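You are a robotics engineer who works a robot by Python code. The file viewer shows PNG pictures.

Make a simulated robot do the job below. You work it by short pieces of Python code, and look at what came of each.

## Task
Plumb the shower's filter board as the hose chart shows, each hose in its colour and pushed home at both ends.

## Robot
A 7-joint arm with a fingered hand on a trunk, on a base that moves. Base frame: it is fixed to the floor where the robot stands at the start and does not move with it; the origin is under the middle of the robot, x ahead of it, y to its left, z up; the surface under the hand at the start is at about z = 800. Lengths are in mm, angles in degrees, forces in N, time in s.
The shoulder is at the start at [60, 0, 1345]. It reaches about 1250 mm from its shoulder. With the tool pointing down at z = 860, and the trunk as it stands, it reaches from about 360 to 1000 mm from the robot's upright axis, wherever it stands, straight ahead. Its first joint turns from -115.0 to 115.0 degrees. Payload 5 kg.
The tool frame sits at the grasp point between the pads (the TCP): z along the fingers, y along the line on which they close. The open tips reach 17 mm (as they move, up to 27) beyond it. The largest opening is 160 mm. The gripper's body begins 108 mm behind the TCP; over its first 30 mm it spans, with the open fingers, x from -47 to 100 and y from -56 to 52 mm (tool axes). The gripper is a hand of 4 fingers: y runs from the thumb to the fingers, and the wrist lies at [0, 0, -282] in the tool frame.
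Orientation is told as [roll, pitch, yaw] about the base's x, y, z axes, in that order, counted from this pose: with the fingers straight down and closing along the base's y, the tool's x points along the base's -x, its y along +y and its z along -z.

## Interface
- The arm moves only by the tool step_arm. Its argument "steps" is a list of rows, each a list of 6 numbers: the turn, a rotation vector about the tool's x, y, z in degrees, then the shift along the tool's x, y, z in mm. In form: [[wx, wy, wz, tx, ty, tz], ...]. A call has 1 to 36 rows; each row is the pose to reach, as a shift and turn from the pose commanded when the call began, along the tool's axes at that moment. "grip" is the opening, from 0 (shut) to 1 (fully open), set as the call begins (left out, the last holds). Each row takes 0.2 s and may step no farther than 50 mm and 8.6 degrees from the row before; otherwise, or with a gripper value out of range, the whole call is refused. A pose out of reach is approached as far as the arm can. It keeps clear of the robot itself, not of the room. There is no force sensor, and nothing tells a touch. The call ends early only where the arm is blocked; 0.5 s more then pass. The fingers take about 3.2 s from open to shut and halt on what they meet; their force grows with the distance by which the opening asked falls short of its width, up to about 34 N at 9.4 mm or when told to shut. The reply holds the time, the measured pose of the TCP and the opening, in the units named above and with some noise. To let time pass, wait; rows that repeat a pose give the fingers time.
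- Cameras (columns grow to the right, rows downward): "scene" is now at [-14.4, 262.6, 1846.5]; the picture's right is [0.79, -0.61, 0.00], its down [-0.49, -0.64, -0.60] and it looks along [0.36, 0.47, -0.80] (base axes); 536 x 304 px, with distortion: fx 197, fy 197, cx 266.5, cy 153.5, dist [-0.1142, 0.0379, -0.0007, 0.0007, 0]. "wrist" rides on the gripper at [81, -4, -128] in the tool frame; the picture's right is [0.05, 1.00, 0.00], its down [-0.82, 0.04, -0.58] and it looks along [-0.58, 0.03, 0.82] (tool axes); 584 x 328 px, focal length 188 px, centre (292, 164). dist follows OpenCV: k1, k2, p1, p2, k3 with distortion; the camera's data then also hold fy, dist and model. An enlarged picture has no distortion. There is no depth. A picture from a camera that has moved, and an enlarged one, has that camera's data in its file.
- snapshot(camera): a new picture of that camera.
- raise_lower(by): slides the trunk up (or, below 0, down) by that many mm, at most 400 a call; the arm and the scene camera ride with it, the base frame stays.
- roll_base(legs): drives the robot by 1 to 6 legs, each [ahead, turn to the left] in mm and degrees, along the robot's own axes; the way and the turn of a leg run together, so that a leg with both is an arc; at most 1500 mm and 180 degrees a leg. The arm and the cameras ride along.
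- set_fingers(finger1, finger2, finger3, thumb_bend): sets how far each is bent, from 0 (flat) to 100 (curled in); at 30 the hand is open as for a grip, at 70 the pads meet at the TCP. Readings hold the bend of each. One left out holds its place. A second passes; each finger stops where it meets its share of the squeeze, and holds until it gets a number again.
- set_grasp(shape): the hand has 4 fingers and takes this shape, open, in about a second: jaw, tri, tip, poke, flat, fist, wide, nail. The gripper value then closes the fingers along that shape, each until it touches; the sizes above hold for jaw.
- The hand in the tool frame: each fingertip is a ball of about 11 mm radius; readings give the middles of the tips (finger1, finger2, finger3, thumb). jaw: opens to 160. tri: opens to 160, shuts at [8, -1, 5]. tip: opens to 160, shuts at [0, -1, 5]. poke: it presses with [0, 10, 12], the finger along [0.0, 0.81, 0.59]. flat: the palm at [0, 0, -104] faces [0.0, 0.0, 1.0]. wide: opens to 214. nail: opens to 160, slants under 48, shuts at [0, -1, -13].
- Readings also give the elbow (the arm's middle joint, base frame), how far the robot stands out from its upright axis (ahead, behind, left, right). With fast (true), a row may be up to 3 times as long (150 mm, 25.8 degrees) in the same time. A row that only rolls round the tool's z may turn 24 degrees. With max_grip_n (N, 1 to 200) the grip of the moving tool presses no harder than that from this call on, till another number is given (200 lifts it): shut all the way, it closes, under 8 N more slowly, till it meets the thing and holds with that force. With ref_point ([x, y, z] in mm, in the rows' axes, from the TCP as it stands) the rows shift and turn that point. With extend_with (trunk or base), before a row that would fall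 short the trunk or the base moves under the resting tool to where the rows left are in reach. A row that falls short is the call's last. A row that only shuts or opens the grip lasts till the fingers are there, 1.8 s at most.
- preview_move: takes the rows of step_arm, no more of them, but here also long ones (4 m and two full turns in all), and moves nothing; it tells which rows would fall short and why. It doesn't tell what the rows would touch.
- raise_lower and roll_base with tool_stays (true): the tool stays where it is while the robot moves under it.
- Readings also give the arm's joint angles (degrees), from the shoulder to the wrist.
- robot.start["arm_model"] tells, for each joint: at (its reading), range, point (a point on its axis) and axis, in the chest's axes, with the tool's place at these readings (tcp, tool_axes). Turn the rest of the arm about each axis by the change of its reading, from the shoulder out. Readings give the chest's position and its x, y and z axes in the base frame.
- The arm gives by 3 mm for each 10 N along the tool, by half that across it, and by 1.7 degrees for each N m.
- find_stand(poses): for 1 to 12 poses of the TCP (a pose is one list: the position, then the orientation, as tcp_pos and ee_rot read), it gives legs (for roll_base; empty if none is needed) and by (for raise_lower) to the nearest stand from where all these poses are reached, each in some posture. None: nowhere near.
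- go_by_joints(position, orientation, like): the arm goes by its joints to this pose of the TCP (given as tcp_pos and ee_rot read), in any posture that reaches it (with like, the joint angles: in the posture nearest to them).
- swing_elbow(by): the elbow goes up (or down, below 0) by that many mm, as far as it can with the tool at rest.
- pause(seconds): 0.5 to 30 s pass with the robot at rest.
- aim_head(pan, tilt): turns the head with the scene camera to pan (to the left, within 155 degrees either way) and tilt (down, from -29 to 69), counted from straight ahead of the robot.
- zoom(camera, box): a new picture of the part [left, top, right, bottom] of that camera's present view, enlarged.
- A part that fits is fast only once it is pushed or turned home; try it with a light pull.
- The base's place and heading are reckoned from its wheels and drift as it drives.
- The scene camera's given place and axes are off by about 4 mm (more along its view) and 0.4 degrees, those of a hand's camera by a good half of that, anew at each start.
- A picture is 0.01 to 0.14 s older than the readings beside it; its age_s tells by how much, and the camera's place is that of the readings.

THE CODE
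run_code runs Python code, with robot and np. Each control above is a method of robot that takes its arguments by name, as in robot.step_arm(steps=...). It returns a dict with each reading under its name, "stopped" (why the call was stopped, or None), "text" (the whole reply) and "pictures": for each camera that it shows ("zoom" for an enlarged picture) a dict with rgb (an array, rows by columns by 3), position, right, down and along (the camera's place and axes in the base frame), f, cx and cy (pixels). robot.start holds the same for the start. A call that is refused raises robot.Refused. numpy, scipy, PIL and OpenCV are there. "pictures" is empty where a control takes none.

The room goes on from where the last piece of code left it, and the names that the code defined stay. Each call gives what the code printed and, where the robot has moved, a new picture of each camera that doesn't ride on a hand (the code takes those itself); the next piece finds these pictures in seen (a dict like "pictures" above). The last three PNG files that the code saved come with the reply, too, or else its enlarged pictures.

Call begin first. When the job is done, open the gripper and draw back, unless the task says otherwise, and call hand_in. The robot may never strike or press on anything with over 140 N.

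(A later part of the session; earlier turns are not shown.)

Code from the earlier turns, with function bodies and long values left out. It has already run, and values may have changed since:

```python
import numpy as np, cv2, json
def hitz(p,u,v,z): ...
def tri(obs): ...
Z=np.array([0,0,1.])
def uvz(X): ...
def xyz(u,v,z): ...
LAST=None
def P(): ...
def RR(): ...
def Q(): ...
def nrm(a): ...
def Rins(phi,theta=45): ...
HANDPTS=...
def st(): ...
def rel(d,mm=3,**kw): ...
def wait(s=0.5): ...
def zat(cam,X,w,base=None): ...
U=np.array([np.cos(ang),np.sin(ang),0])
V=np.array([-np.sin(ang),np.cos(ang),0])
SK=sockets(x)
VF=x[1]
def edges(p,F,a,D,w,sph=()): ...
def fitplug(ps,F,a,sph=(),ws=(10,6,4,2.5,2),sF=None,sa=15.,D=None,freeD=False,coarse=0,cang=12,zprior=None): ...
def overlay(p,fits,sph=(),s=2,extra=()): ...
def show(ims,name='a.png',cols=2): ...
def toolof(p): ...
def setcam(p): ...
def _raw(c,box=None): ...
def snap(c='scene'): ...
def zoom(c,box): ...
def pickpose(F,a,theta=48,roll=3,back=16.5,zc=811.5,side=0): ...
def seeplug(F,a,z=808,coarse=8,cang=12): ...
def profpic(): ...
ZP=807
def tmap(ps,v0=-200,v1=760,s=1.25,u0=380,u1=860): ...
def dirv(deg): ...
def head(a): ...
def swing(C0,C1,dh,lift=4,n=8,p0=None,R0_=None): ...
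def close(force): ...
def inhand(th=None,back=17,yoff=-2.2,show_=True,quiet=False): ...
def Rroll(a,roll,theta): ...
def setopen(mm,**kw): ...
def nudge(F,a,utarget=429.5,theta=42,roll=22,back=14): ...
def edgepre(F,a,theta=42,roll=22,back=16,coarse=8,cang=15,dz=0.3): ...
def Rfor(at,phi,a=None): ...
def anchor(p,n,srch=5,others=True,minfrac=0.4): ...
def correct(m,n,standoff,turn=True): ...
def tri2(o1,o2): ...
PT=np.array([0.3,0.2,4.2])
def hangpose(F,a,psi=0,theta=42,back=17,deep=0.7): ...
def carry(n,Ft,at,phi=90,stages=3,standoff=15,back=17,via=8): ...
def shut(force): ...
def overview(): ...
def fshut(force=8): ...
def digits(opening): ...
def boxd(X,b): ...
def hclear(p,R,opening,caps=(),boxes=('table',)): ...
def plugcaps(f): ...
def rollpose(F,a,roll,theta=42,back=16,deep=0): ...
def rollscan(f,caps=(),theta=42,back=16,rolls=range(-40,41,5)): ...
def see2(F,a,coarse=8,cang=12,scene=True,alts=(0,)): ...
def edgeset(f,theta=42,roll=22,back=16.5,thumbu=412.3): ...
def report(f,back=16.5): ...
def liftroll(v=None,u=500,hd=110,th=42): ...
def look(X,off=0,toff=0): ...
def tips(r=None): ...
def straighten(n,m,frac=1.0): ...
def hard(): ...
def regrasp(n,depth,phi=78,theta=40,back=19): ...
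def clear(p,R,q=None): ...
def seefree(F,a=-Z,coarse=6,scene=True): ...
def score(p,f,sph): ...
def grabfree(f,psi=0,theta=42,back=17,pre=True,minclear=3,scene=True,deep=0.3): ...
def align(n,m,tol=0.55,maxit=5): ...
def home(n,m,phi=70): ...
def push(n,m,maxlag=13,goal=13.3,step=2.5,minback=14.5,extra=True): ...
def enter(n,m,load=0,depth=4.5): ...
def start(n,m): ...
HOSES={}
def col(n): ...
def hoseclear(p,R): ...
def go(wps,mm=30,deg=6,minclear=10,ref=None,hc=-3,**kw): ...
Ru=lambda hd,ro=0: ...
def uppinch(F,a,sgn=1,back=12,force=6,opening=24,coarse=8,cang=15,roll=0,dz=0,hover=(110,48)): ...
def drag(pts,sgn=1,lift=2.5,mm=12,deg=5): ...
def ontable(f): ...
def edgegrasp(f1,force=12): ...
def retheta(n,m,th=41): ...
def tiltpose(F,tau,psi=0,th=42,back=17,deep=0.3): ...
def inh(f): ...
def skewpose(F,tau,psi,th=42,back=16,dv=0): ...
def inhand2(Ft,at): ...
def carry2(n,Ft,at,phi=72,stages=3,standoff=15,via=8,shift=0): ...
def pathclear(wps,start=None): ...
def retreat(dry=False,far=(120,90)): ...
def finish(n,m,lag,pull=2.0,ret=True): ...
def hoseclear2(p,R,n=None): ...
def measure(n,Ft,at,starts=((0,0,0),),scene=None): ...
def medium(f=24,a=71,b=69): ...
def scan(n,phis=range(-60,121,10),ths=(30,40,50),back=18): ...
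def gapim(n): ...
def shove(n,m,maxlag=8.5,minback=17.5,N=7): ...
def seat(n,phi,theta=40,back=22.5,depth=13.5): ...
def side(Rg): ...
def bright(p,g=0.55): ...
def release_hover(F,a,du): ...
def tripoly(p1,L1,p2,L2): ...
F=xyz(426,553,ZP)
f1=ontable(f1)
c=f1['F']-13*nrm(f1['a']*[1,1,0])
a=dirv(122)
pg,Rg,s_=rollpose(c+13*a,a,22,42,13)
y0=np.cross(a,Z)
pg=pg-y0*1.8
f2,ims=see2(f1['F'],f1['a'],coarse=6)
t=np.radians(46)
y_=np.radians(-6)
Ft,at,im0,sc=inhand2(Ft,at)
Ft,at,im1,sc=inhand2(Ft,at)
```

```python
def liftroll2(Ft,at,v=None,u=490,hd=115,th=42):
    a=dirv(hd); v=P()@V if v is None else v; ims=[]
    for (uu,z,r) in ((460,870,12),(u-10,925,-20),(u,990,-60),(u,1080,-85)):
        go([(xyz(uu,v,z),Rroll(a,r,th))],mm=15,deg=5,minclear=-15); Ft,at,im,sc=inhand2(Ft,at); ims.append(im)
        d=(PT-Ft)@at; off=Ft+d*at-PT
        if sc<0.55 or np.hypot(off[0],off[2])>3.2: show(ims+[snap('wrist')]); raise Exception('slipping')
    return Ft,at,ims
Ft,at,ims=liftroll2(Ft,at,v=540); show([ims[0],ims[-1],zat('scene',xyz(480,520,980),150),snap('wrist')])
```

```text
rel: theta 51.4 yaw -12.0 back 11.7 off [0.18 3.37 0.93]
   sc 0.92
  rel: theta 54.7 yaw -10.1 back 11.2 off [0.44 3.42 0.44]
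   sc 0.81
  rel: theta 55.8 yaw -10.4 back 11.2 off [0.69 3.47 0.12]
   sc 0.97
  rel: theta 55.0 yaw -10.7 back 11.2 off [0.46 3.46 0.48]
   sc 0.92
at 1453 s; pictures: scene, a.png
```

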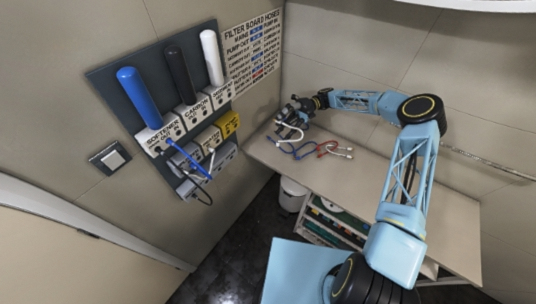

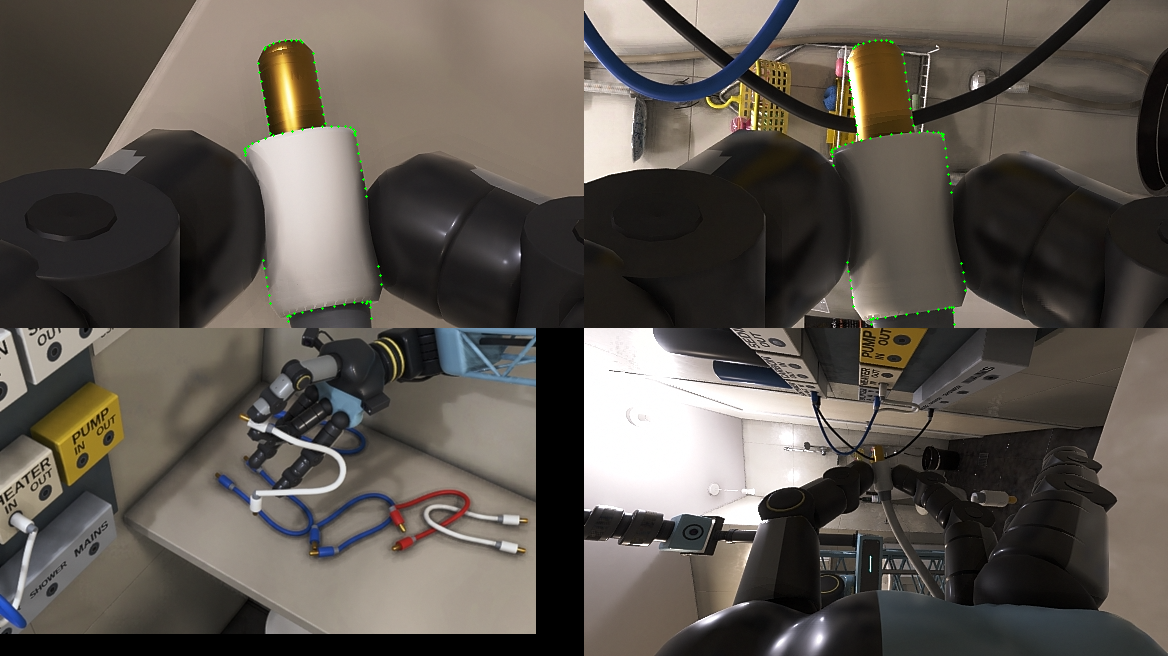

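```python
w=snap('wrist'); s=zat('scene',xyz(480,520,980),150)
X,e=tri([(w,975-584,497-328),(s,256,494-328)]); J=P()+RR()@(Ft-32*at); a=RR()@at
print(uvz(X),e,'held joint',uvz(J),'rel along a %.1f'%((X-J)@a),'lateral(right) %.1f'%((X-J)@nrm(np.cross(a,Z))),'dz',X[2]-J[2],uvz(a))
n='SOFT_IN'
for ph in (40,50,60,70,80,90):
    Rg=Rfor(at,ph); p=SK[n]+V*6-Rg@(Ft+14*at); print(ph,clear(p,Rg),hoseclear(p,Rg))
```

```text
[462.05 523.91 971.31] [0.5523635551354851, 0.5523635551354714] held joint [ 488.81  522.71 1070.39] rel along a -13.4 lateral(right) -25.8 dz -99.0722704953597 [-0.22  0.95  0.21]
40 (0.9, 'row1', 13) (4.1, 'b1', 0, 11)
50 (0.9, 'row1', 13) (9.1, 'b1', 0, 11)
60 (0.9, 'row1', 13) (14.6, 'b1', 0, 11)
70 (0.9, 'row1', 13) (20.2, 'b1', 0, 11)
80 (0.9, 'row1', 13) (25.7, 'b1', 0, 0)
90 (0.9, 'row1', 13) (22.5, 'b1', 0, 12)
at 1453 s; pictures: 2970_zoom.png
```

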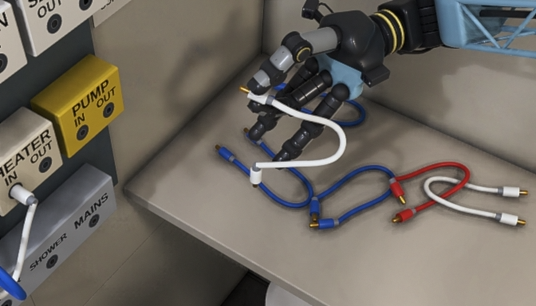

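```python
look(SK[n]+U*60-Z*80,-25,-5)
tipt=Ft+14*at; R80=Rfor(at,80)
go([(xyz(400,570,1200)-R80@tipt,R80),(xyz(220,620,1225)-R80@tipt,R80)],mm=20,deg=5,minclear=5); Ft,at,im,sc=inhand2(Ft,at)
tipt=Ft+14*at; Rg=Rfor(at,45)
go([(SK[n]-V*45+U*35-Rg@tipt,Rg)],mm=10,deg=4,minclear=5,ref=tipt); wait(0.5); Ft,at,im,sc=inhand2(Ft,at); st()
w=snap('wrist'); s=zat('scene',xyz(150,620,1170),120); show([im,w,s])
```

```text
rel: theta 55.3 yaw -10.6 back 11.2 off [0.54 3.46 0.36]
   sc 0.95
  rel: theta 57.6 yaw -10.3 back 11.2 off [0.62 3.48 0.21]
   sc 0.99
uvz [ 150.7   626.93 1226.18] q [ 23.   20.9  71.4 119.7  42.   37.4  61.7] elbow [ 246.68   69.47 1634.9 ] open 129.2 stop None t 1464.2
at 1465 s; pictures: scene, a.png
```

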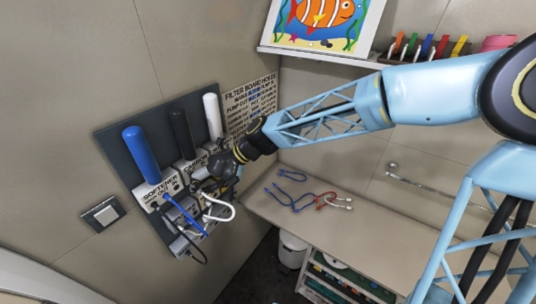

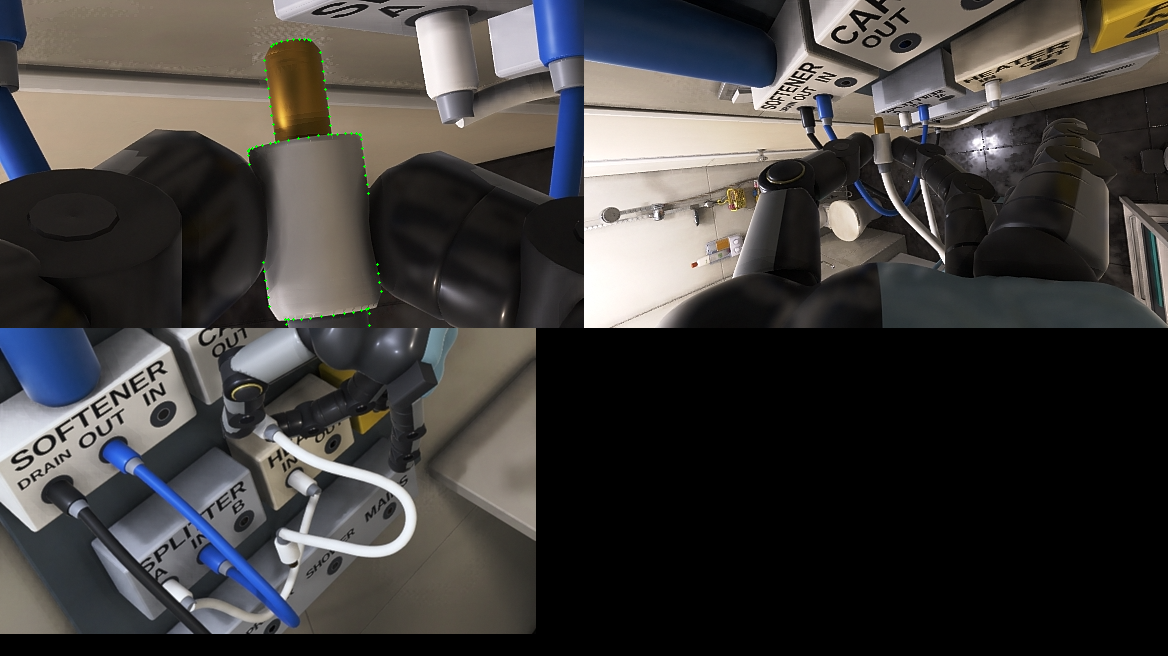

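```python
J=P()+RR()@(Ft-32*at)
for z in (1100,1110,1120,1130): print(z,uvz(hitz(s,287,550-328,z)),uvz(J))
SCENE=True
tipt=Ft+14*at; Rg=Rfor(at,45)
print(clear(SK[n]+V*5-Rg@tipt,Rg))
go([(SK[n]-V*15-Rg@tipt,Rg)],mm=8,deg=3,minclear=0,ref=tipt); wait(0.5)
m=measure(n,Ft,at); show(m['ims']+[zat('scene',xyz(130,640,1170),120)])
```

```text
1100 [ 130.69  609.23 1100.  ] [ 150.74  608.66 1220.49]
1110 [ 127.38  602.51 1110.  ] [ 150.74  608.66 1220.49]
1120 [ 124.08  595.79 1120.  ] [ 150.74  608.66 1220.49]
1130 [ 120.78  589.07 1130.  ] [ 150.74  608.66 1220.49]
(2.3, 'row1', 13)
tip [  1.2  -15.48  -1.  ] tilt u 0.1 z -0.6 sc 0.98/0.75 Ft [10.63  1.62  9.3 ] th 57.1  NO-SRING
at 1468 s; pictures: scene, a.png
```

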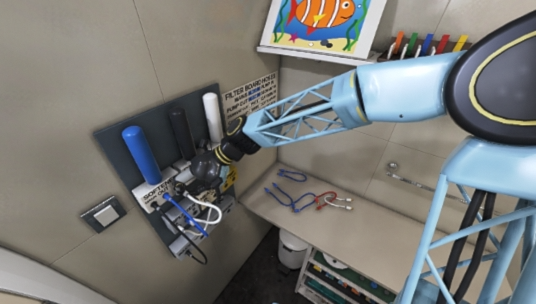

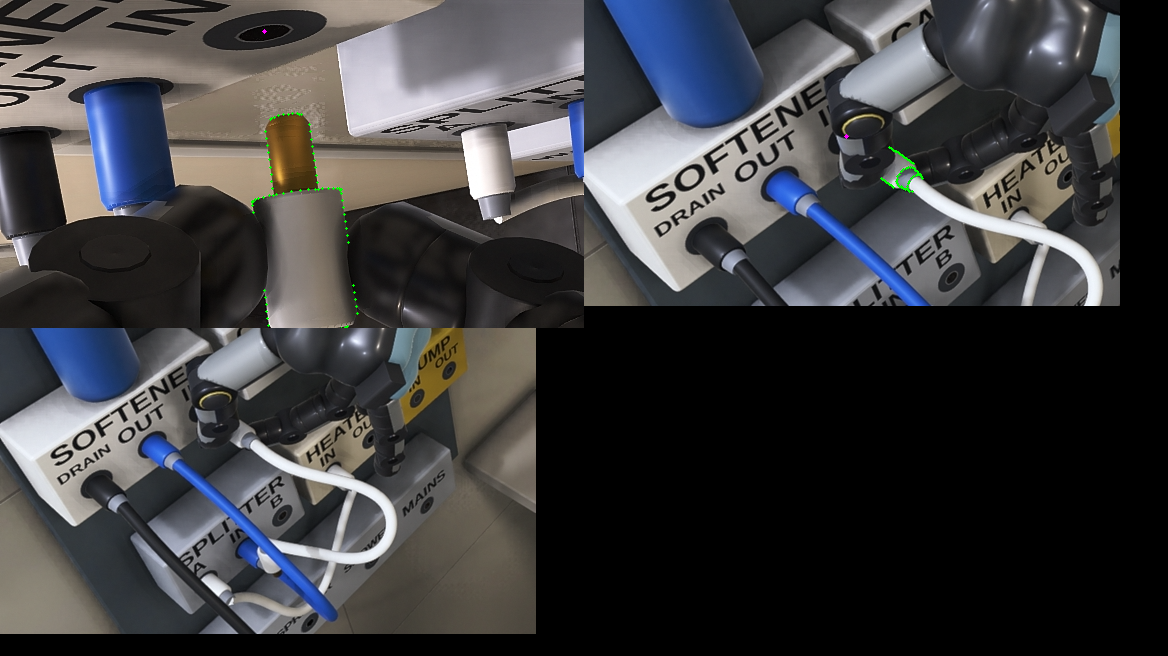

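```python
Ft,at=m['Ft'],m['at']; tipt=Ft+14*at
go([(SK[n]-V*35+U*60-Rg@tipt,Rg)],mm=10,deg=4,minclear=0,ref=tipt); wait(0.7)
def stereo(X,wd=110,offs=((-25,-5),(45,-5))):
    out=[]
    for o in offs: look(X,*o); out.append(zat('scene',X,wd))
    return out
ss=stereo(xyz(170,600,1160)); print([uvz(s['position']) for s in ss]); show(ss)
```

```text
[array([ -64.51,  201.08, 1690.99]), array([-149.68,  243.31, 1690.89])]
at 1474 s; pictures: scene, a.png
```

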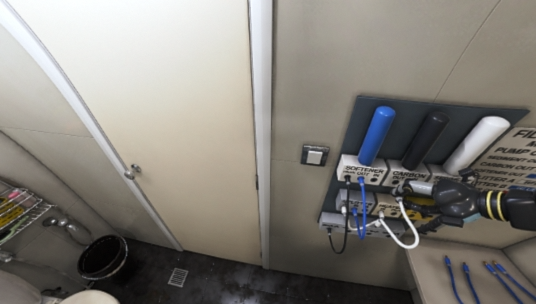

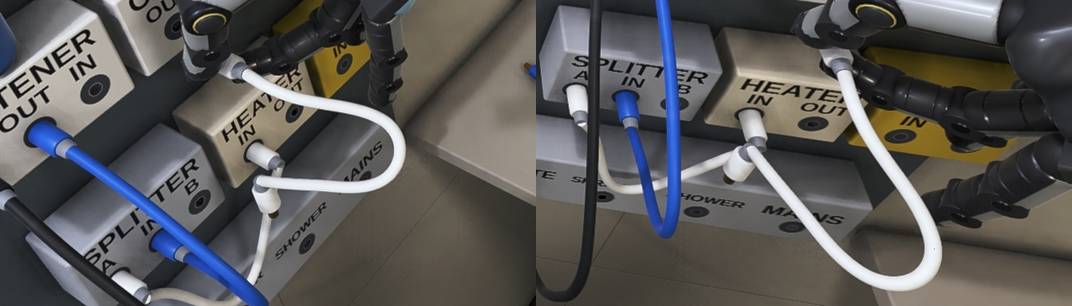

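```python
J=P()+RR()@(Ft-32*at)
X,e=tri([(ss[0],260,181),(ss[1],745-536,150)]); print('joint',uvz(X-J),e)
X,e=tri([(ss[0],396,168),(ss[1],922-536,277)]); print('apex',uvz(X-J),e)
X,e=tri([(ss[0],237,70),(ss[1],838-536,62)]); print('held collar',uvz(X-J),e)
Rg=Rfor(at,5); p=SK[n]-V*35+U*60-Rg@tipt; print(clear(p,Rg),hoseclear(p,Rg))
go([(p,Rg)],mm=10,deg=4,minclear=0,ref=tipt); wait(1); Ft,at,im,sc=inhand2(Ft,at); st()
ss=stereo(xyz(170,600,1160),offs=((45,-5),(-25,-5))); show(ss+[snap('wrist')])
```

```text
joint [ -20.5     1.92 -104.82] [0.07868082364300158, 0.07868082364305891]
apex [ -10.42 -136.78    3.51] [6.024545917744409, 6.024545917744288]
held collar [-3.01  5.89  2.13] [0.898305521912118, 0.8983055219122107]
(42.1, 'row1', 13) (49.5, 'b1', 1, 2)
  rel: theta 64.2 yaw -7.5 back 11.1 off [ 0.8   3.48 -0.6 ]
   sc 0.89
uvz [ 173.7   636.69 1221.17] q [  1.5   4.   55.9 120.2   4.8  25.6  85.4] elbow [  95.98   81.05 1670.7 ] open 129.2 stop None t 1478.9
at 1482 s; pictures: scene, a.png
```

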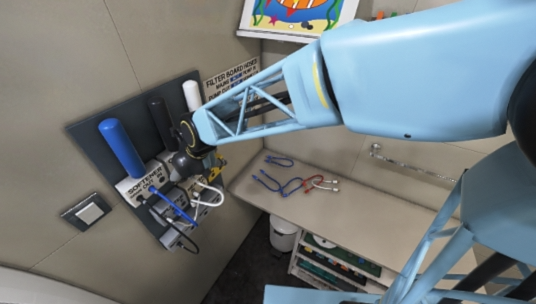

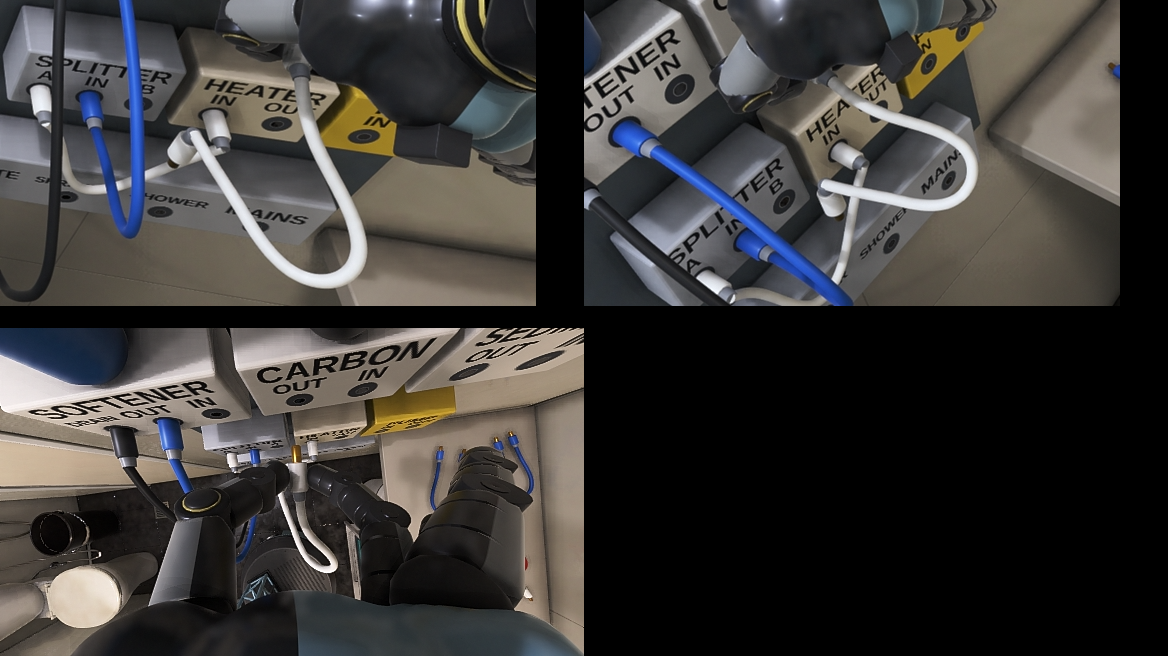

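```python
tipt=Ft+14*at; Rg=Rfor(at,70); p=SK[n]-V*35+U*60-Rg@tipt
go([(p,Rg)],mm=10,deg=5,minclear=0,ref=tipt); wait(0.5); Ft,at,im,sc=inhand2(Ft,at); st()
for ph in (30,40,50,60,70,80,90,100,110):
    Rg=Rfor(at,ph); p=SK[n]+V*4.5-Rg@(Ft+14*at); print(ph,clear(p,Rg),hoseclear(p,Rg))
print(HANDPTS)
ss=stereo(xyz(170,600,1160),offs=((-25,-5),(45,-5))); show(ss+[snap('wrist')])
```

```text
rel: theta 65.4 yaw -7.9 back 11.0 off [ 0.77  3.53 -0.51]
   sc 0.86
uvz [ 177.32  636.59 1225.16] q [ 16.7  40.7  64.1 109.2  40.8  55.9  63.6] elbow [ 386.87  105.92 1538.  ] open 129.1 stop None t 1487.2
30 (-14.3, 'cart', 22) (-0.4, 'b1', 0, 11)
40 (-14.3, 'cart', 22) (2.9, 'b1', 0, 11)
50 (-14.3, 'cart', 22) (8.1, 'b1', 0, 11)
60 (-14.3, 'cart', 22) (13.8, 'b1', 0, 11)
70 (-20.3, 'row1', 22) (19.6, 'b1', 0, 11)
80 (-20.3, 'row1', 22) (24.8, 'b1', 0, 12)
90 (-20.3, 'row1', 22) (21.2, 'b1', 0, 12)
100 (-19.9, 'row1', 22) (17.8, 'b1', 0, 12)
110 (4.4, 'row1', 22) (15.0, 'b1', 0, 12)
[[   0.   20.    5.   11.]
 [   0.  -22.    4.   11.]
 [  30.  124.  -15.   11.]
 [ -30.  124.  -15.   11.]
 [  30.   85.  -50.   13.]
 [ -30.   85.  -50.   13.]
 [   0.   55.  -35.   14.]
 [   0.  -62.  -45.   20.]
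 [  81.   -4. -135.   25.]
 [   0.    0. -135.   58.]
 [   0.    0. -210.   45.]
 [   0.    0. -282.   55.]]
at 1490 s; pictures: scene, a.png
```

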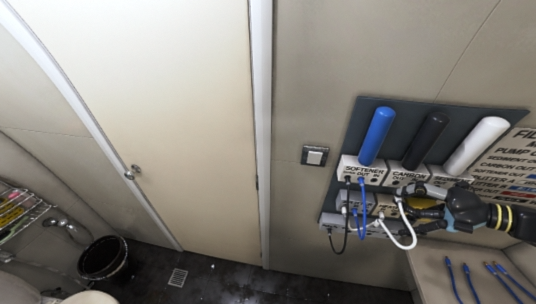

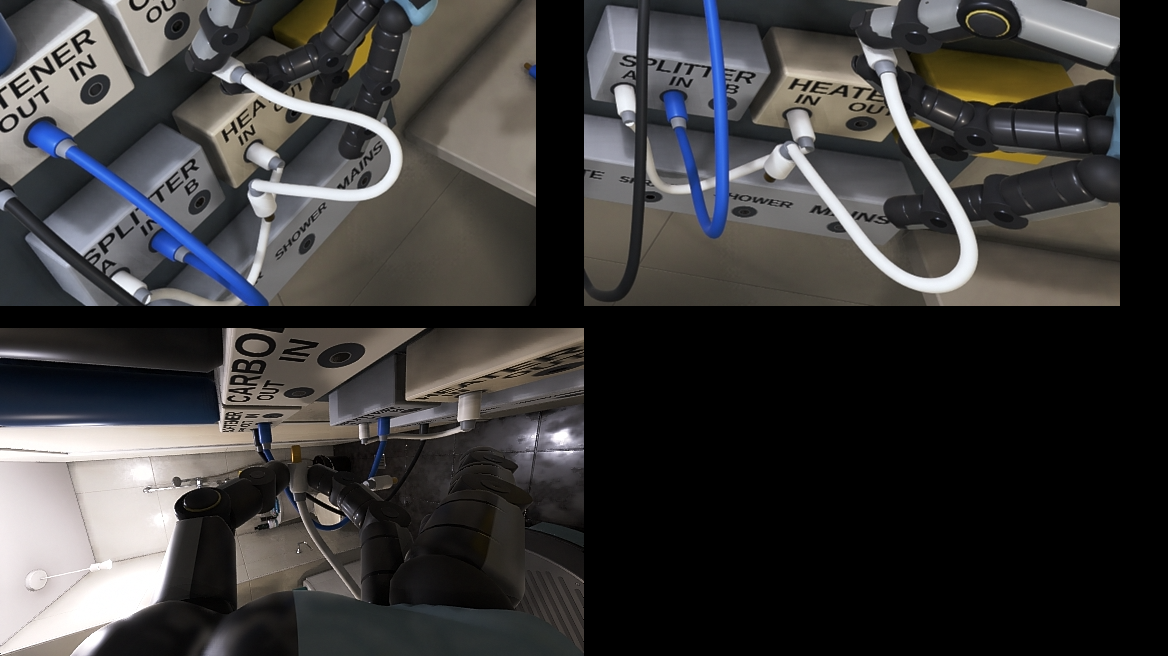

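```python
def withtheta(at,th):
    r=np.hypot(at[0],at[2]); t=np.radians(th); return np.array([r*np.sin(t),at[1],r*np.cos(t)])
look(SK[n]+U*60-Z*80,-25,-5)
tipt=Ft+14*at; Rg=Rfor(withtheta(at,53),60); p=SK[n]-V*8-Rg@tipt
print(clear(p+V*12,Rg),hoseclear(p+V*12,Rg))
go([(p-V*15+U*15,Rg),(p,Rg)],mm=8,deg=3,minclear=0,ref=tipt); wait(0.5)
m=measure(n,Ft,at); e=m['e']; rel(-U*e[0]-Z*e[2]+V*(-2.5-e[1]),mm=1.5); m=measure(n,m['Ft'],m['at'])
show(m['ims']+[zat('scene',xyz(130,640,1170),120),snap('wrist')])
```

```text
(2.8, 'row1', 13) (8.9, 'b1', 0, 11)
tip [ 0.77 -8.91 -0.86] tilt u 11.3 z 6.1 sc 0.84/0.73 Ft [11.07  2.21  8.02] th 65.8  NO-SRING
tip [ 0.14 -1.77  0.7 ] tilt u 11.9 z 6.8 sc 0.86/0.77 Ft [10.94  2.26  8.43] th 66.7  NO-SRING
at 1498 s; pictures: scene, a.png
```

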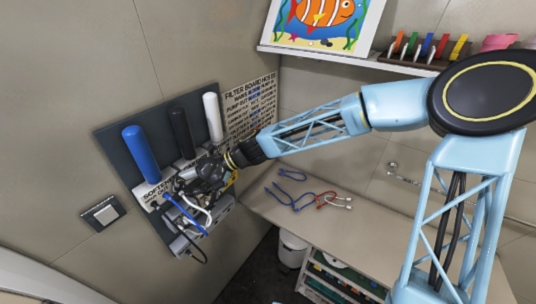

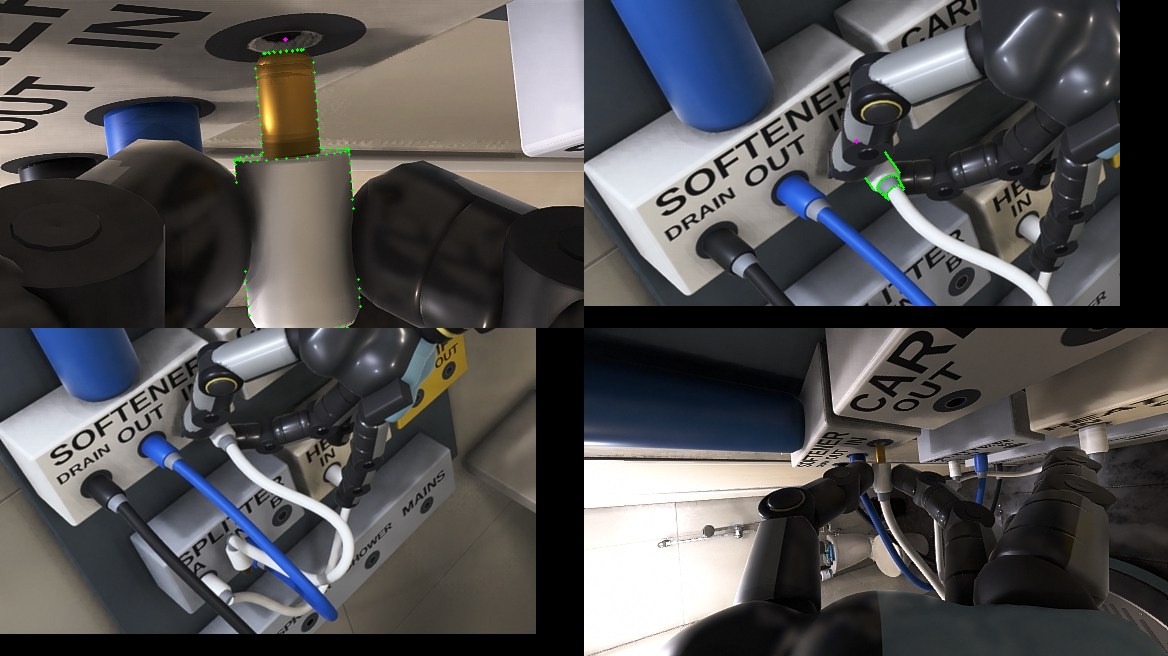

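```python
s_=side(RR()); e=m['e']; v0=P()@V; cmd=0
rel(V*(2.2-e[1])-Z*0.5,mm=1); cmd+=2.2-e[1]; m=measure(n,m['Ft'],m['at']); print('lag',cmd-(P()@V-v0)); ims=[m['ims'][0]]
for k in range(3):
    aa=uvz(m['f']['a']); lat=U*aa[0]+Z*aa[2]; lat=lat*min(2.2,24*np.linalg.norm(lat))/max(np.linalg.norm(lat),1e-6)
    rel(lat+V*0.8,mm=1); cmd+=0.8; m=measure(n,m['Ft'],m['at']); print('lag',cmd-(P()@V-v0)); ims.append(m['ims'][0])
    if np.hypot(m['e'][0],m['e'][2])>2.2: break
show(ims+[zat('scene',xyz(130,640,1170),120)])
```

```text
tip [-1.94  1.4  -0.1 ] tilt u 9.4 z 4.6 sc 0.91/0.72 Ft [9.92 2.56 9.48] th 63.3  NO-SRING
lag 0.4193846646968149
tip [0.66 2.56 0.58] tilt u 11.0 z 5.2 sc 0.82/0.71 Ft [10.92  2.58  8.45] th 65.0  NO-SRING
lag 0.16421268981231307
tip [0.94 3.74 0.77] tilt u 6.4 z 3.5 sc 0.84/0.69 Ft [10.55  2.37  9.2 ] th 60.3  NO-SRING
lag 0.7029308852664249
tip [-0.3   4.15 -0.12] tilt u -0.6 z 0.4 sc 0.92/0.71 Ft [ 8.6   2.35 11.11] th 52.4  NO-SRING
lag 0.33223784736786577
at 1506 s; pictures: scene, a.png
```

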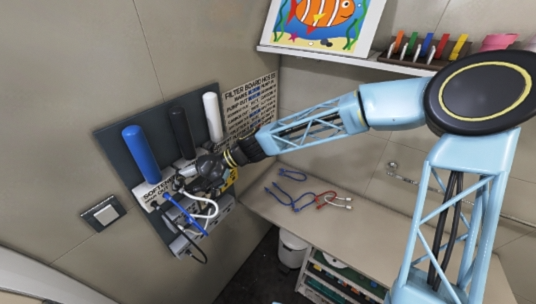

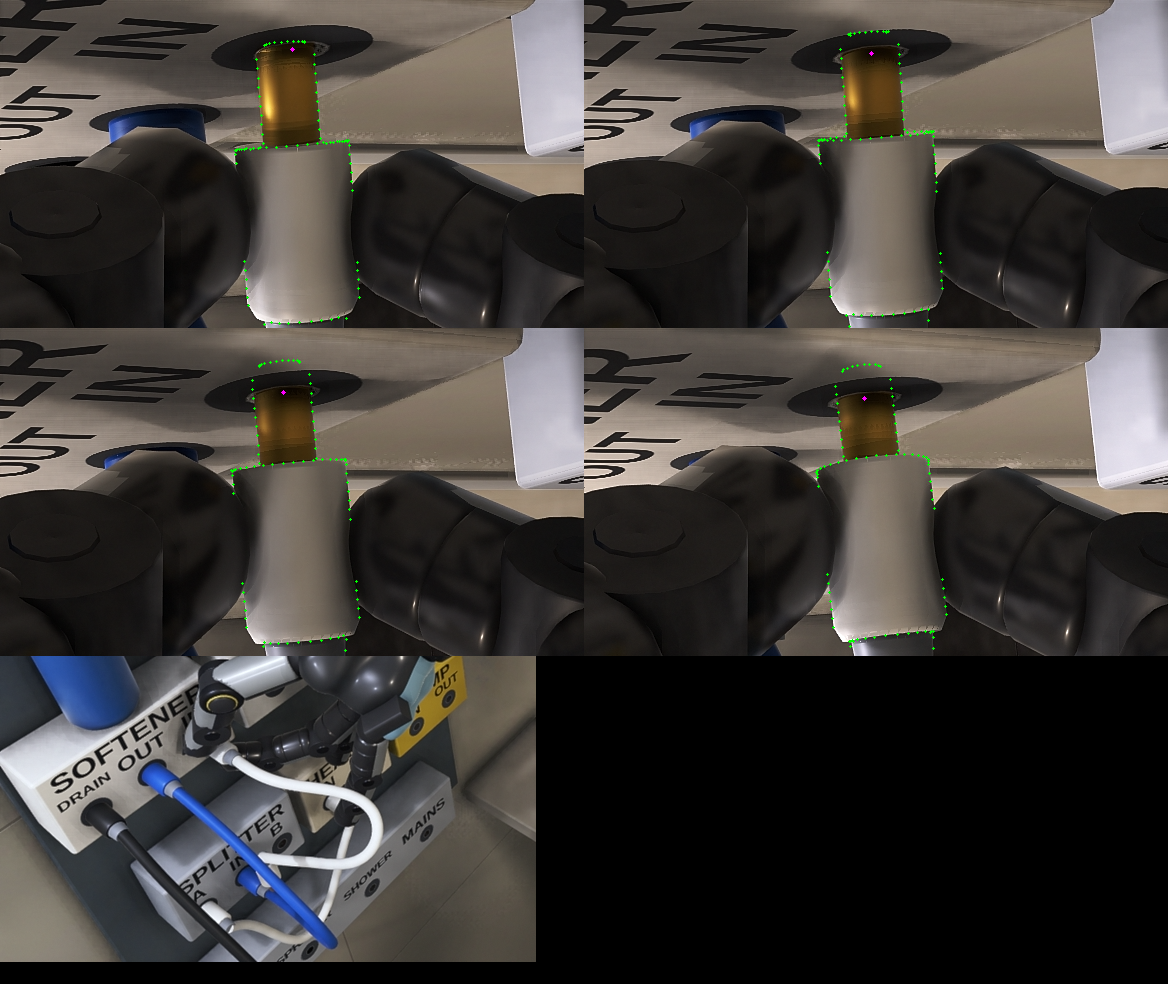

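```python
rel(V*1.2,mm=1); m=measure(n,m['Ft'],m['at'])
m=retheta(n,m,42)
m,lag=push(n,m,maxlag=3.5,goal=8,step=1.5,minback=17); show(m['ims']+[zat('scene',xyz(130,640,1170),120)]); print(lag)
```

```text
tip [-0.6   4.55 -0.26] tilt u -1.5 z -0.1 sc 0.90/0.75 Ft [ 8.06  2.45 11.62] th 51.5  NO-SRING
tip [-1.24  6.55 -0.72] tilt u -1.0 z 0.4 sc 0.87/0.74 Ft [ 7.16  2.6  12.33] th 41.4  NO-SRING
tip [-1.1   6.6  -0.65] tilt u -1.2 z 1.2 sc 0.87/0.75 Ft [ 6.97  2.5  12.15] th 41.7  NO-SRING
   cmd 1.5 lag 1.2 pinch-face 17.5
tip [-1.12  6.74 -0.64] tilt u -1.7 z -0.2 sc 0.82/0.71 Ft [ 6.88  2.91 11.85] th 40.5  NO-SRING
   cmd 3.0 lag 1.5 pinch-face 16.3
tip [-1.13  6.92 -0.67] tilt u -2.0 z 0.2 sc 0.89/0.73 Ft [ 6.83  2.94 11.81] th 40.5  NO-SRING
   cmd 4.5 lag 2.8 pinch-face 16.1
tip [-1.01  7.03 -0.61] tilt u -1.9 z -0.1 sc 0.84/0.70 Ft [ 6.86  3.59 11.74] th 40.5  NO-SRING
   cmd 6.0 lag 4.3 pinch-face 16.1
4.261092209012304
at 1515 s; pictures: scene, a.png
```

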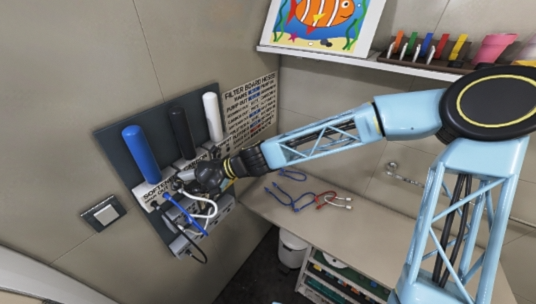

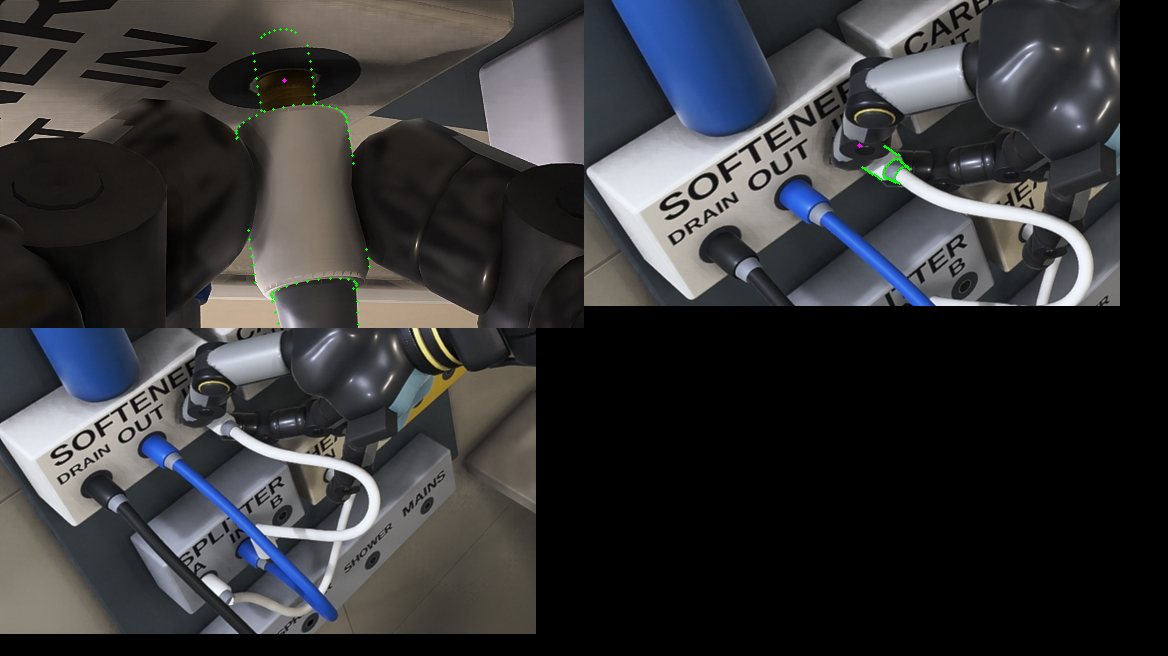

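```python
rel(-V*4,mm=1.5); m=measure(n,m['Ft'],m['at'])
def home2(n,m,phi,back=21):
    setopen(24,max_grip_n=200); m=regrasp(n,m['e'][1],phi,back=back); ims=m['ims']
    if m['sc']<0.55 or m['e'][1]<4: show(ims); raise Exception('check')
    hard(); m=measure(n,m['Ft'],m['at'])
    v0=P()@V; cmd=0; lag=0; hit=0
    for k in range(14):
        aa=uvz(m['f']['a'])
        if m['sc']<0.5 or np.hypot(aa[0],aa[2])>0.2: print('CHECK fit/tilt'); break
        lat=np.clip(0.5*25*np.array([aa[0],aa[2]]),-0.8,0.8)
        rel(V*2.3+U*lat[0]+Z*lat[1],mm=1.2); cmd+=2.3; m=measure(n,m['Ft'],m['at']); lag=cmd-(P()@V-v0); pf=VF-(P()+RR()@PT)@V
        print('   cmd %.1f lag %.1f pinch-face %.1f'%(cmd,lag,pf))
        if m['e'][1]>13.0 and lag>8: break
        if lag>13 or pf<16.3: break
    return m,lag
m,lag=home2(n,m,62); show(m['ims']+[gapim(n)])
```

```text
tip [-0.62  6.96 -0.27] tilt u -1.6 z 0.8 sc 0.85/0.71 Ft [ 6.58  2.83 13.06] th 41.0  NO-SRING
tip [-0.04  8.45 -0.75] tilt u -2.8 z 1.8 sc 0.40/0.57 Ft [15.41 -0.98 18.24] th 38.0  
pinch off [ 2.2  -0.01 -2.48]
Traceback (most recent call last):
  File "code195", line 16, in <module>
    m,lag=home2(n,m,62); show(m['ims']+[gapim(n)])
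          ~~~~~^^^^^^^^
  File "code195", line 4, in home2
    if m['sc']<0.55 or m['e'][1]<4: show(ims); raise Exception('check')
                                               ^^^^^^^^^^^^^^^^^^^^^^^^
Exception: check
at 1523 s; pictures: scene, a.png
```

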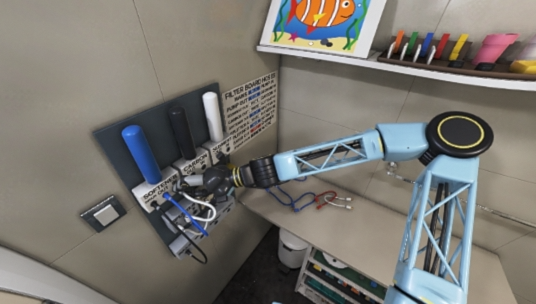

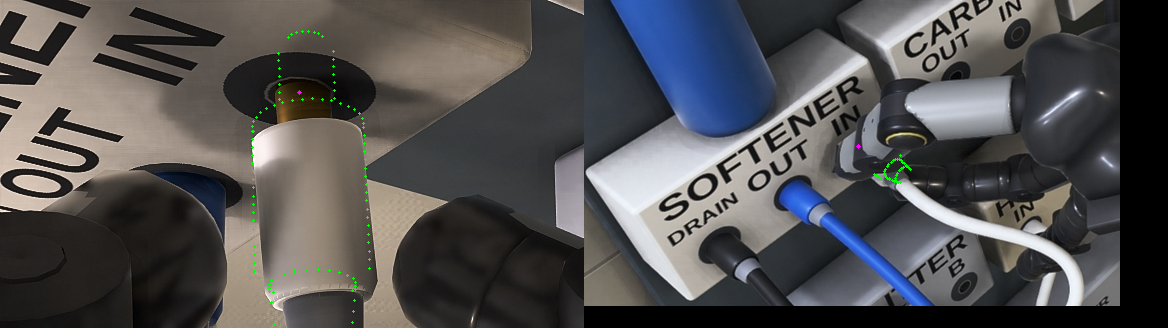

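```python
SCENE=False
F=SK[n]-V*8.3
m=measure(n,RR().T@(F-P()),RR().T@V,starts=[(0,0,0),(0,0,7),(0,3,6),(-1.5,0,7)]); d=m['Ft']-20.5*m['at']-PT; print(d); show(m['ims'])
```

```text
tip [-0.58  7.04  0.16] tilt u 0.4 z 8.2 sc 0.92/-1.00 Ft [13.46 -1.02 18.18] th 43.8  
[-0.91  1.43 -0.68]
at 1523 s; pictures: a.png
```

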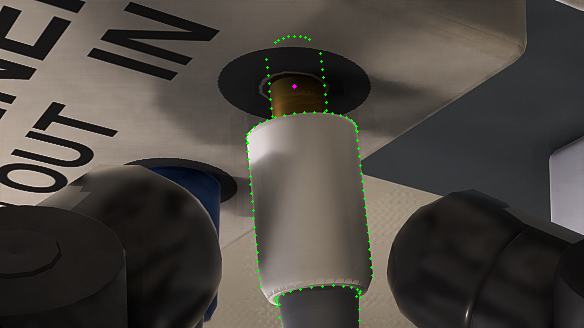

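```python
def drive(n,m,maxlag=13):
    v0=P()@V; cmd=0; lag=0
    for k in range(3):
        aa=uvz(m['f']['a'])
        if np.hypot(aa[0],aa[2])<0.06 or m['sc']<0.55: break
        lat=np.clip(0.7*25*np.array([aa[0],aa[2]]),-2,2); rel(U*lat[0]+Z*lat[1]+V*0.5,mm=1); cmd+=0.5; m=measure(n,m['Ft'],m['at'])
    for k in range(14):
        aa=uvz(m['f']['a'])
        if m['sc']<0.5 or np.hypot(aa[0],aa[2])>0.17: print('CHECK fit/tilt'); break
        lat=np.clip(0.5*25*np.array([aa[0],aa[2]]),-0.8,0.8)
        rel(V*2.3+U*lat[0]+Z*lat[1],mm=1.2); cmd+=2.3; m=measure(n,m['Ft'],m['at']); lag=cmd-(P()@V-v0); pf=VF-(P()+RR()@PT)@V
        print('   cmd %.1f lag %.1f pinch-face %.1f'%(cmd,lag,pf))
        if m['e'][1]>13.0 and lag>8: break
        if lag>maxlag or pf<16.3: break
    return m,lag
def regrasp(n,depth,phi=78,theta=40,back=19):
    Rg=Rins(phi,theta); F=SK[n]-V*(14-depth); c=F-V*back
    go([(c-Rg@PT,Rg)],mm=4,deg=3,minclear=-30,ref=PT)
    m=measure(n,RR().T@(F-P()),RR().T@V,starts=[(0,0,0),(-1,0,7),(-1,0,-7)] if depth<12 else [(0,0,0)]); d=m['Ft']-back*m['at']-PT; print('pinch off',d)
    if np.linalg.norm(d)>1 and np.linalg.norm(d)<5 and m['sc']>0.6: rel(RR()@d,mm=1.5); m=measure(n,m['Ft']-d,m['at'])
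    return m
def home2(n,m,phi,back=21):
    setopen(24,max_grip_n=200); m=regrasp(n,m['e'][1],phi,back=back); ims=m['ims']
    if m['sc']<0.55 or m['e'][1]<4: show(ims); raise Exception('check')
    hard(); m=measure(n,m['Ft'],m['at']); return drive(n,m)
rel(RR()@(d*[1,0.3,1]),mm=1); hard(); m=measure(n,m['Ft']-d,m['at']); m,lag=drive(n,m); show(m['ims']+[gapim(n)])
```

```text
hard gap 32.4 [[30.4, 127.0, -15.5], [-0.1, 15.9, 5.1], [-30.4, 125.8, -16.2], [0.3, -16.5, 3.0]]
tip [-0.58  6.99  0.23] tilt u -0.4 z 7.1 sc 0.95/-1.00 Ft [14.17 -1.26 17.93] th 42.7  
tip [-1.08  7.2  -0.18] tilt u -1.3 z 5.8 sc 0.94/-1.00 Ft [13.72 -0.88 18.27] th 41.2  
tip [-1.24  7.31 -0.33] tilt u -1.1 z 3.5 sc 0.94/-1.00 Ft [13.28  0.03 18.68] th 40.5  
tip [-0.64  7.38 -0.21] tilt u -1.6 z 1.8 sc 0.89/-1.00 Ft [13.22  0.35 18.17] th 39.2  
tip [-0.28  7.65  0.09] tilt u -0.8 z 1.1 sc 0.86/-1.00 Ft [13.13  0.79 18.24] th 39.7  
   cmd 3.8 lag 2.8 pinch-face 25.6
tip [-0.78  9.48 -0.17] tilt u 0.5 z 1.6 sc 0.92/-1.00 Ft [13.3   0.85 18.06] th 41.0  
   cmd 6.1 lag 2.7 pinch-face 23.1
tip [-0.39 10.11  0.02] tilt u 0.1 z 0.7 sc 0.94/-1.00 Ft [13.04  1.13 18.08] th 40.4  
   cmd 8.4 lag 4.6 pinch-face 22.7
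tip [-1.   13.6  -0.28] tilt u 0.3 z 0.6 sc 0.90/-1.00 Ft [13.03  1.26 18.29] th 40.4  
   cmd 10.7 lag 3.5 pinch-face 19.3
tip [ 0.1  13.77  0.26] tilt u -0.4 z -0.3 sc 0.87/-1.00 Ft [12.98  1.42 17.79] th 39.4  
   cmd 13.0 lag 5.5 pinch-face 19.1
tip [-0.18 14.07  0.11] tilt u 0.1 z -0.1 sc 0.87/-1.00 Ft [12.67  1.51 18.15] th 40.0  
   cmd 15.3 lag 7.5 pinch-face 18.8
tip [-0.05 13.78  0.07] tilt u -0.8 z -0.8 sc 0.90/-1.00 Ft [12.59  1.97 16.79] th 39.0  
   cmd 17.6 lag 8.3 pinch-face 17.3
at 1541 s; pictures: scene, a.png
```

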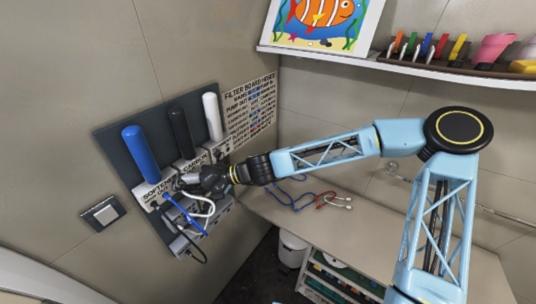

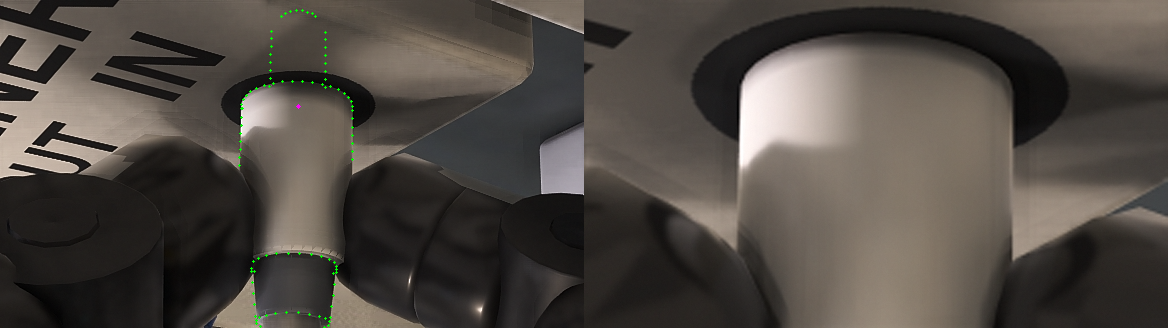

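```python
def addhose(k,pts): HOSES[k]=np.array([xyz(*p) for p in pts])
addhose('w2',[(118,699,1220),(118,667,1220),(122,620,1215),(135,570,1195),(135,550,1165),(120,600,1135),(98,668,1115),(98,669,1083)])
m=finish(n,m,lag); st()
w=snap('wrist'); ss=stereo(xyz(110,630,1150),wd=100); show([m['ims'][0],w]+ss)
```

```text
tip [-1.27 14.62 -0.46] tilt u -0.3 z -0.2 sc 0.92/-1.00 Ft [12.94  1.68 18.35] th 39.5  
tip [-0.01 13.94  0.22] tilt u -0.2 z -0.0 sc 0.89/-1.00 Ft [12.11  3.47 18.51] th 39.5  
DEPTH pulled 14.6 released 13.9
retreat clearance 2.2 [[35.0, -24.0, 13.0], [71.0, -60.0, 38.0], [106.0, -90.0, 56.0]]
uvz [ 222.39  588.68 1280.8 ] q [ 45.   41.7  89.  126.1  52.4  30.8  45.3] elbow [ 381.38  -52.9  1546.9 ] open 24.8 stop None t 1550.0
at 1553 s; pictures: scene, a.png
```

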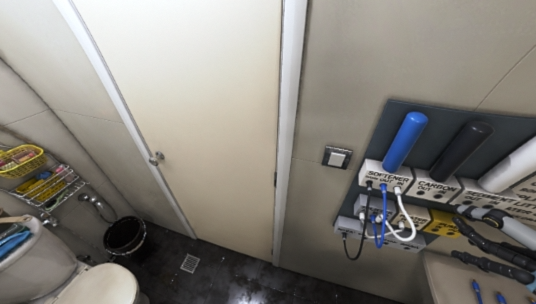

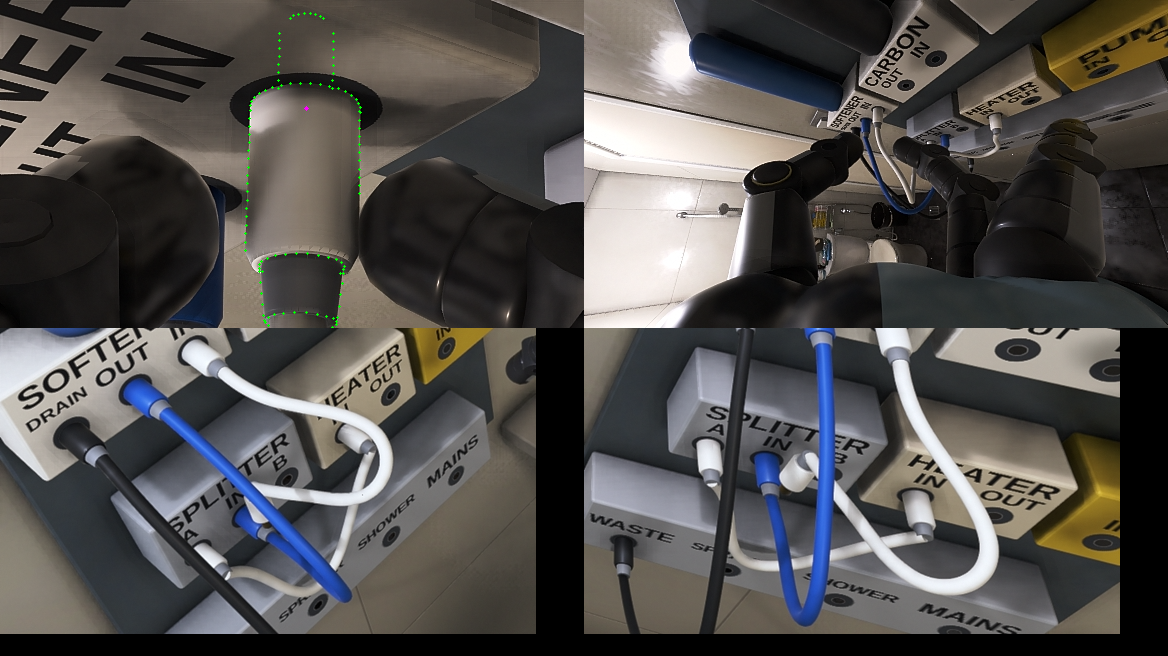

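```python
A_=lambda L:[(x,y-328) for x,y in L]; B_=lambda L:[(x-584,y-328) for x,y in L]
print('white upper'); Wu=tripoly(ss[0],A_([(222,375),(250,393),(300,406),(345,415),(375,435),(386,460)]),ss[1],B_([(899,355),(905,390),(915,420),(945,460),(972,500),(988,540),(990,560),(980,578)]))
print('white lower'); Wl=tripoly(ss[0],A_([(378,485),(350,499),(310,497),(270,490)]),ss[1],B_([(980,578),(960,588),(930,584),(900,567),(865,532),(835,488),(812,460)]))
print('blue upper'); Bu=tripoly(ss[0],A_([(165,408),(200,440),(250,490),(300,535),(335,570)]),ss[1],B_([(822,340),(826,400),(826,480),(823,540),(818,590),(810,618)]))
print('blue lower'); Bl=tripoly(ss[0],A_([(272,533),(295,555),(320,585)]),ss[1],B_([(770,490),(778,540),(786,585),(798,618)]))
```

```text
white upper
[ 107.34  646.19 1240.2 ] [0.06 0.06]
[ 111.74  628.21 1232.2 ] [0. 0.]
[ 124.52  598.24 1229.28] [0.09 0.09]
[ 144.41  585.69 1210.86] [0.11 0.11]
[ 146.09  561.15 1208.32] [0.06 0.06]
[ 140.32  547.83 1203.09] [2.14 2.14]
white lower
[ 143.29  568.4  1154.92] [0.5 0.5]
[  91.67  512.48 1246.05] [0.44 0.44]
[  40.77  447.36 1360.51] [0.03 0.03]
[  97.76  619.61 1156.44] [0.07 0.07]
blue upper
[  77.87  672.3  1218.45] [0.23 0.23]
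[  77.95  640.22 1211.56] [0.21 0.21]
[  77.67  597.71 1197.27] [0.05 0.05]
[  85.14  572.01 1164.26] [0.08 0.08]
[  90.45  554.56 1135.06] [0.14 0.14]
blue lower
[ 108.05  670.21 1048.33] [0.05 0.05]
[ 101.14  629.14 1067.12] [0.17 0.17]
[  84.01  568.16 1112.42] [0. 0.]
at 1553 s; pictures: none, as the robot has not moved
```

```python
addhose('w2',[(118,699,1220),(118,667,1220),(122,630,1215),(138,590,1205),(146,562,1190),(143,568,1158),(120,615,1135),(98,668,1115),(98,669,1083)])
F0=xyz(100,665,1083)
pg,Rg,s_=skewpose(F0,30,5,52)
p1=pg+U*95-V*15+Z*5
print(uvz(p1),clear(p1,Rg),hoseclear(p1,Rg))
look(xyz(110,630,1150),45,-5)
go([(xyz(260,600,1180),Rg),(p1,Rg)],mm=20,deg=6,minclear=3); wait(0.5); st()
w=snap('wrist'); f,ims=seefree(F0,-Z,coarse=10); show(ims+[w,zat('wrist',xyz(120,620,1140),220,w)])
```

```text
[ 197.83  648.58 1106.44] (17.6, 'row2', 0) (37.7, 'w1', 6, 14)
uvz [ 199.72  649.55 1106.3 ] q [  5.2  43.3  49.4 106.7  35.5  53.7 115.9] elbow [ 386.72  173.78 1517.8 ] open 24.8 stop None t 1558.9
free [  99.97  655.7  1085.89] [-0.01  0.01 -1.  ] [0.55, 0.3] 77
at 1559 s; pictures: scene, a.png
```

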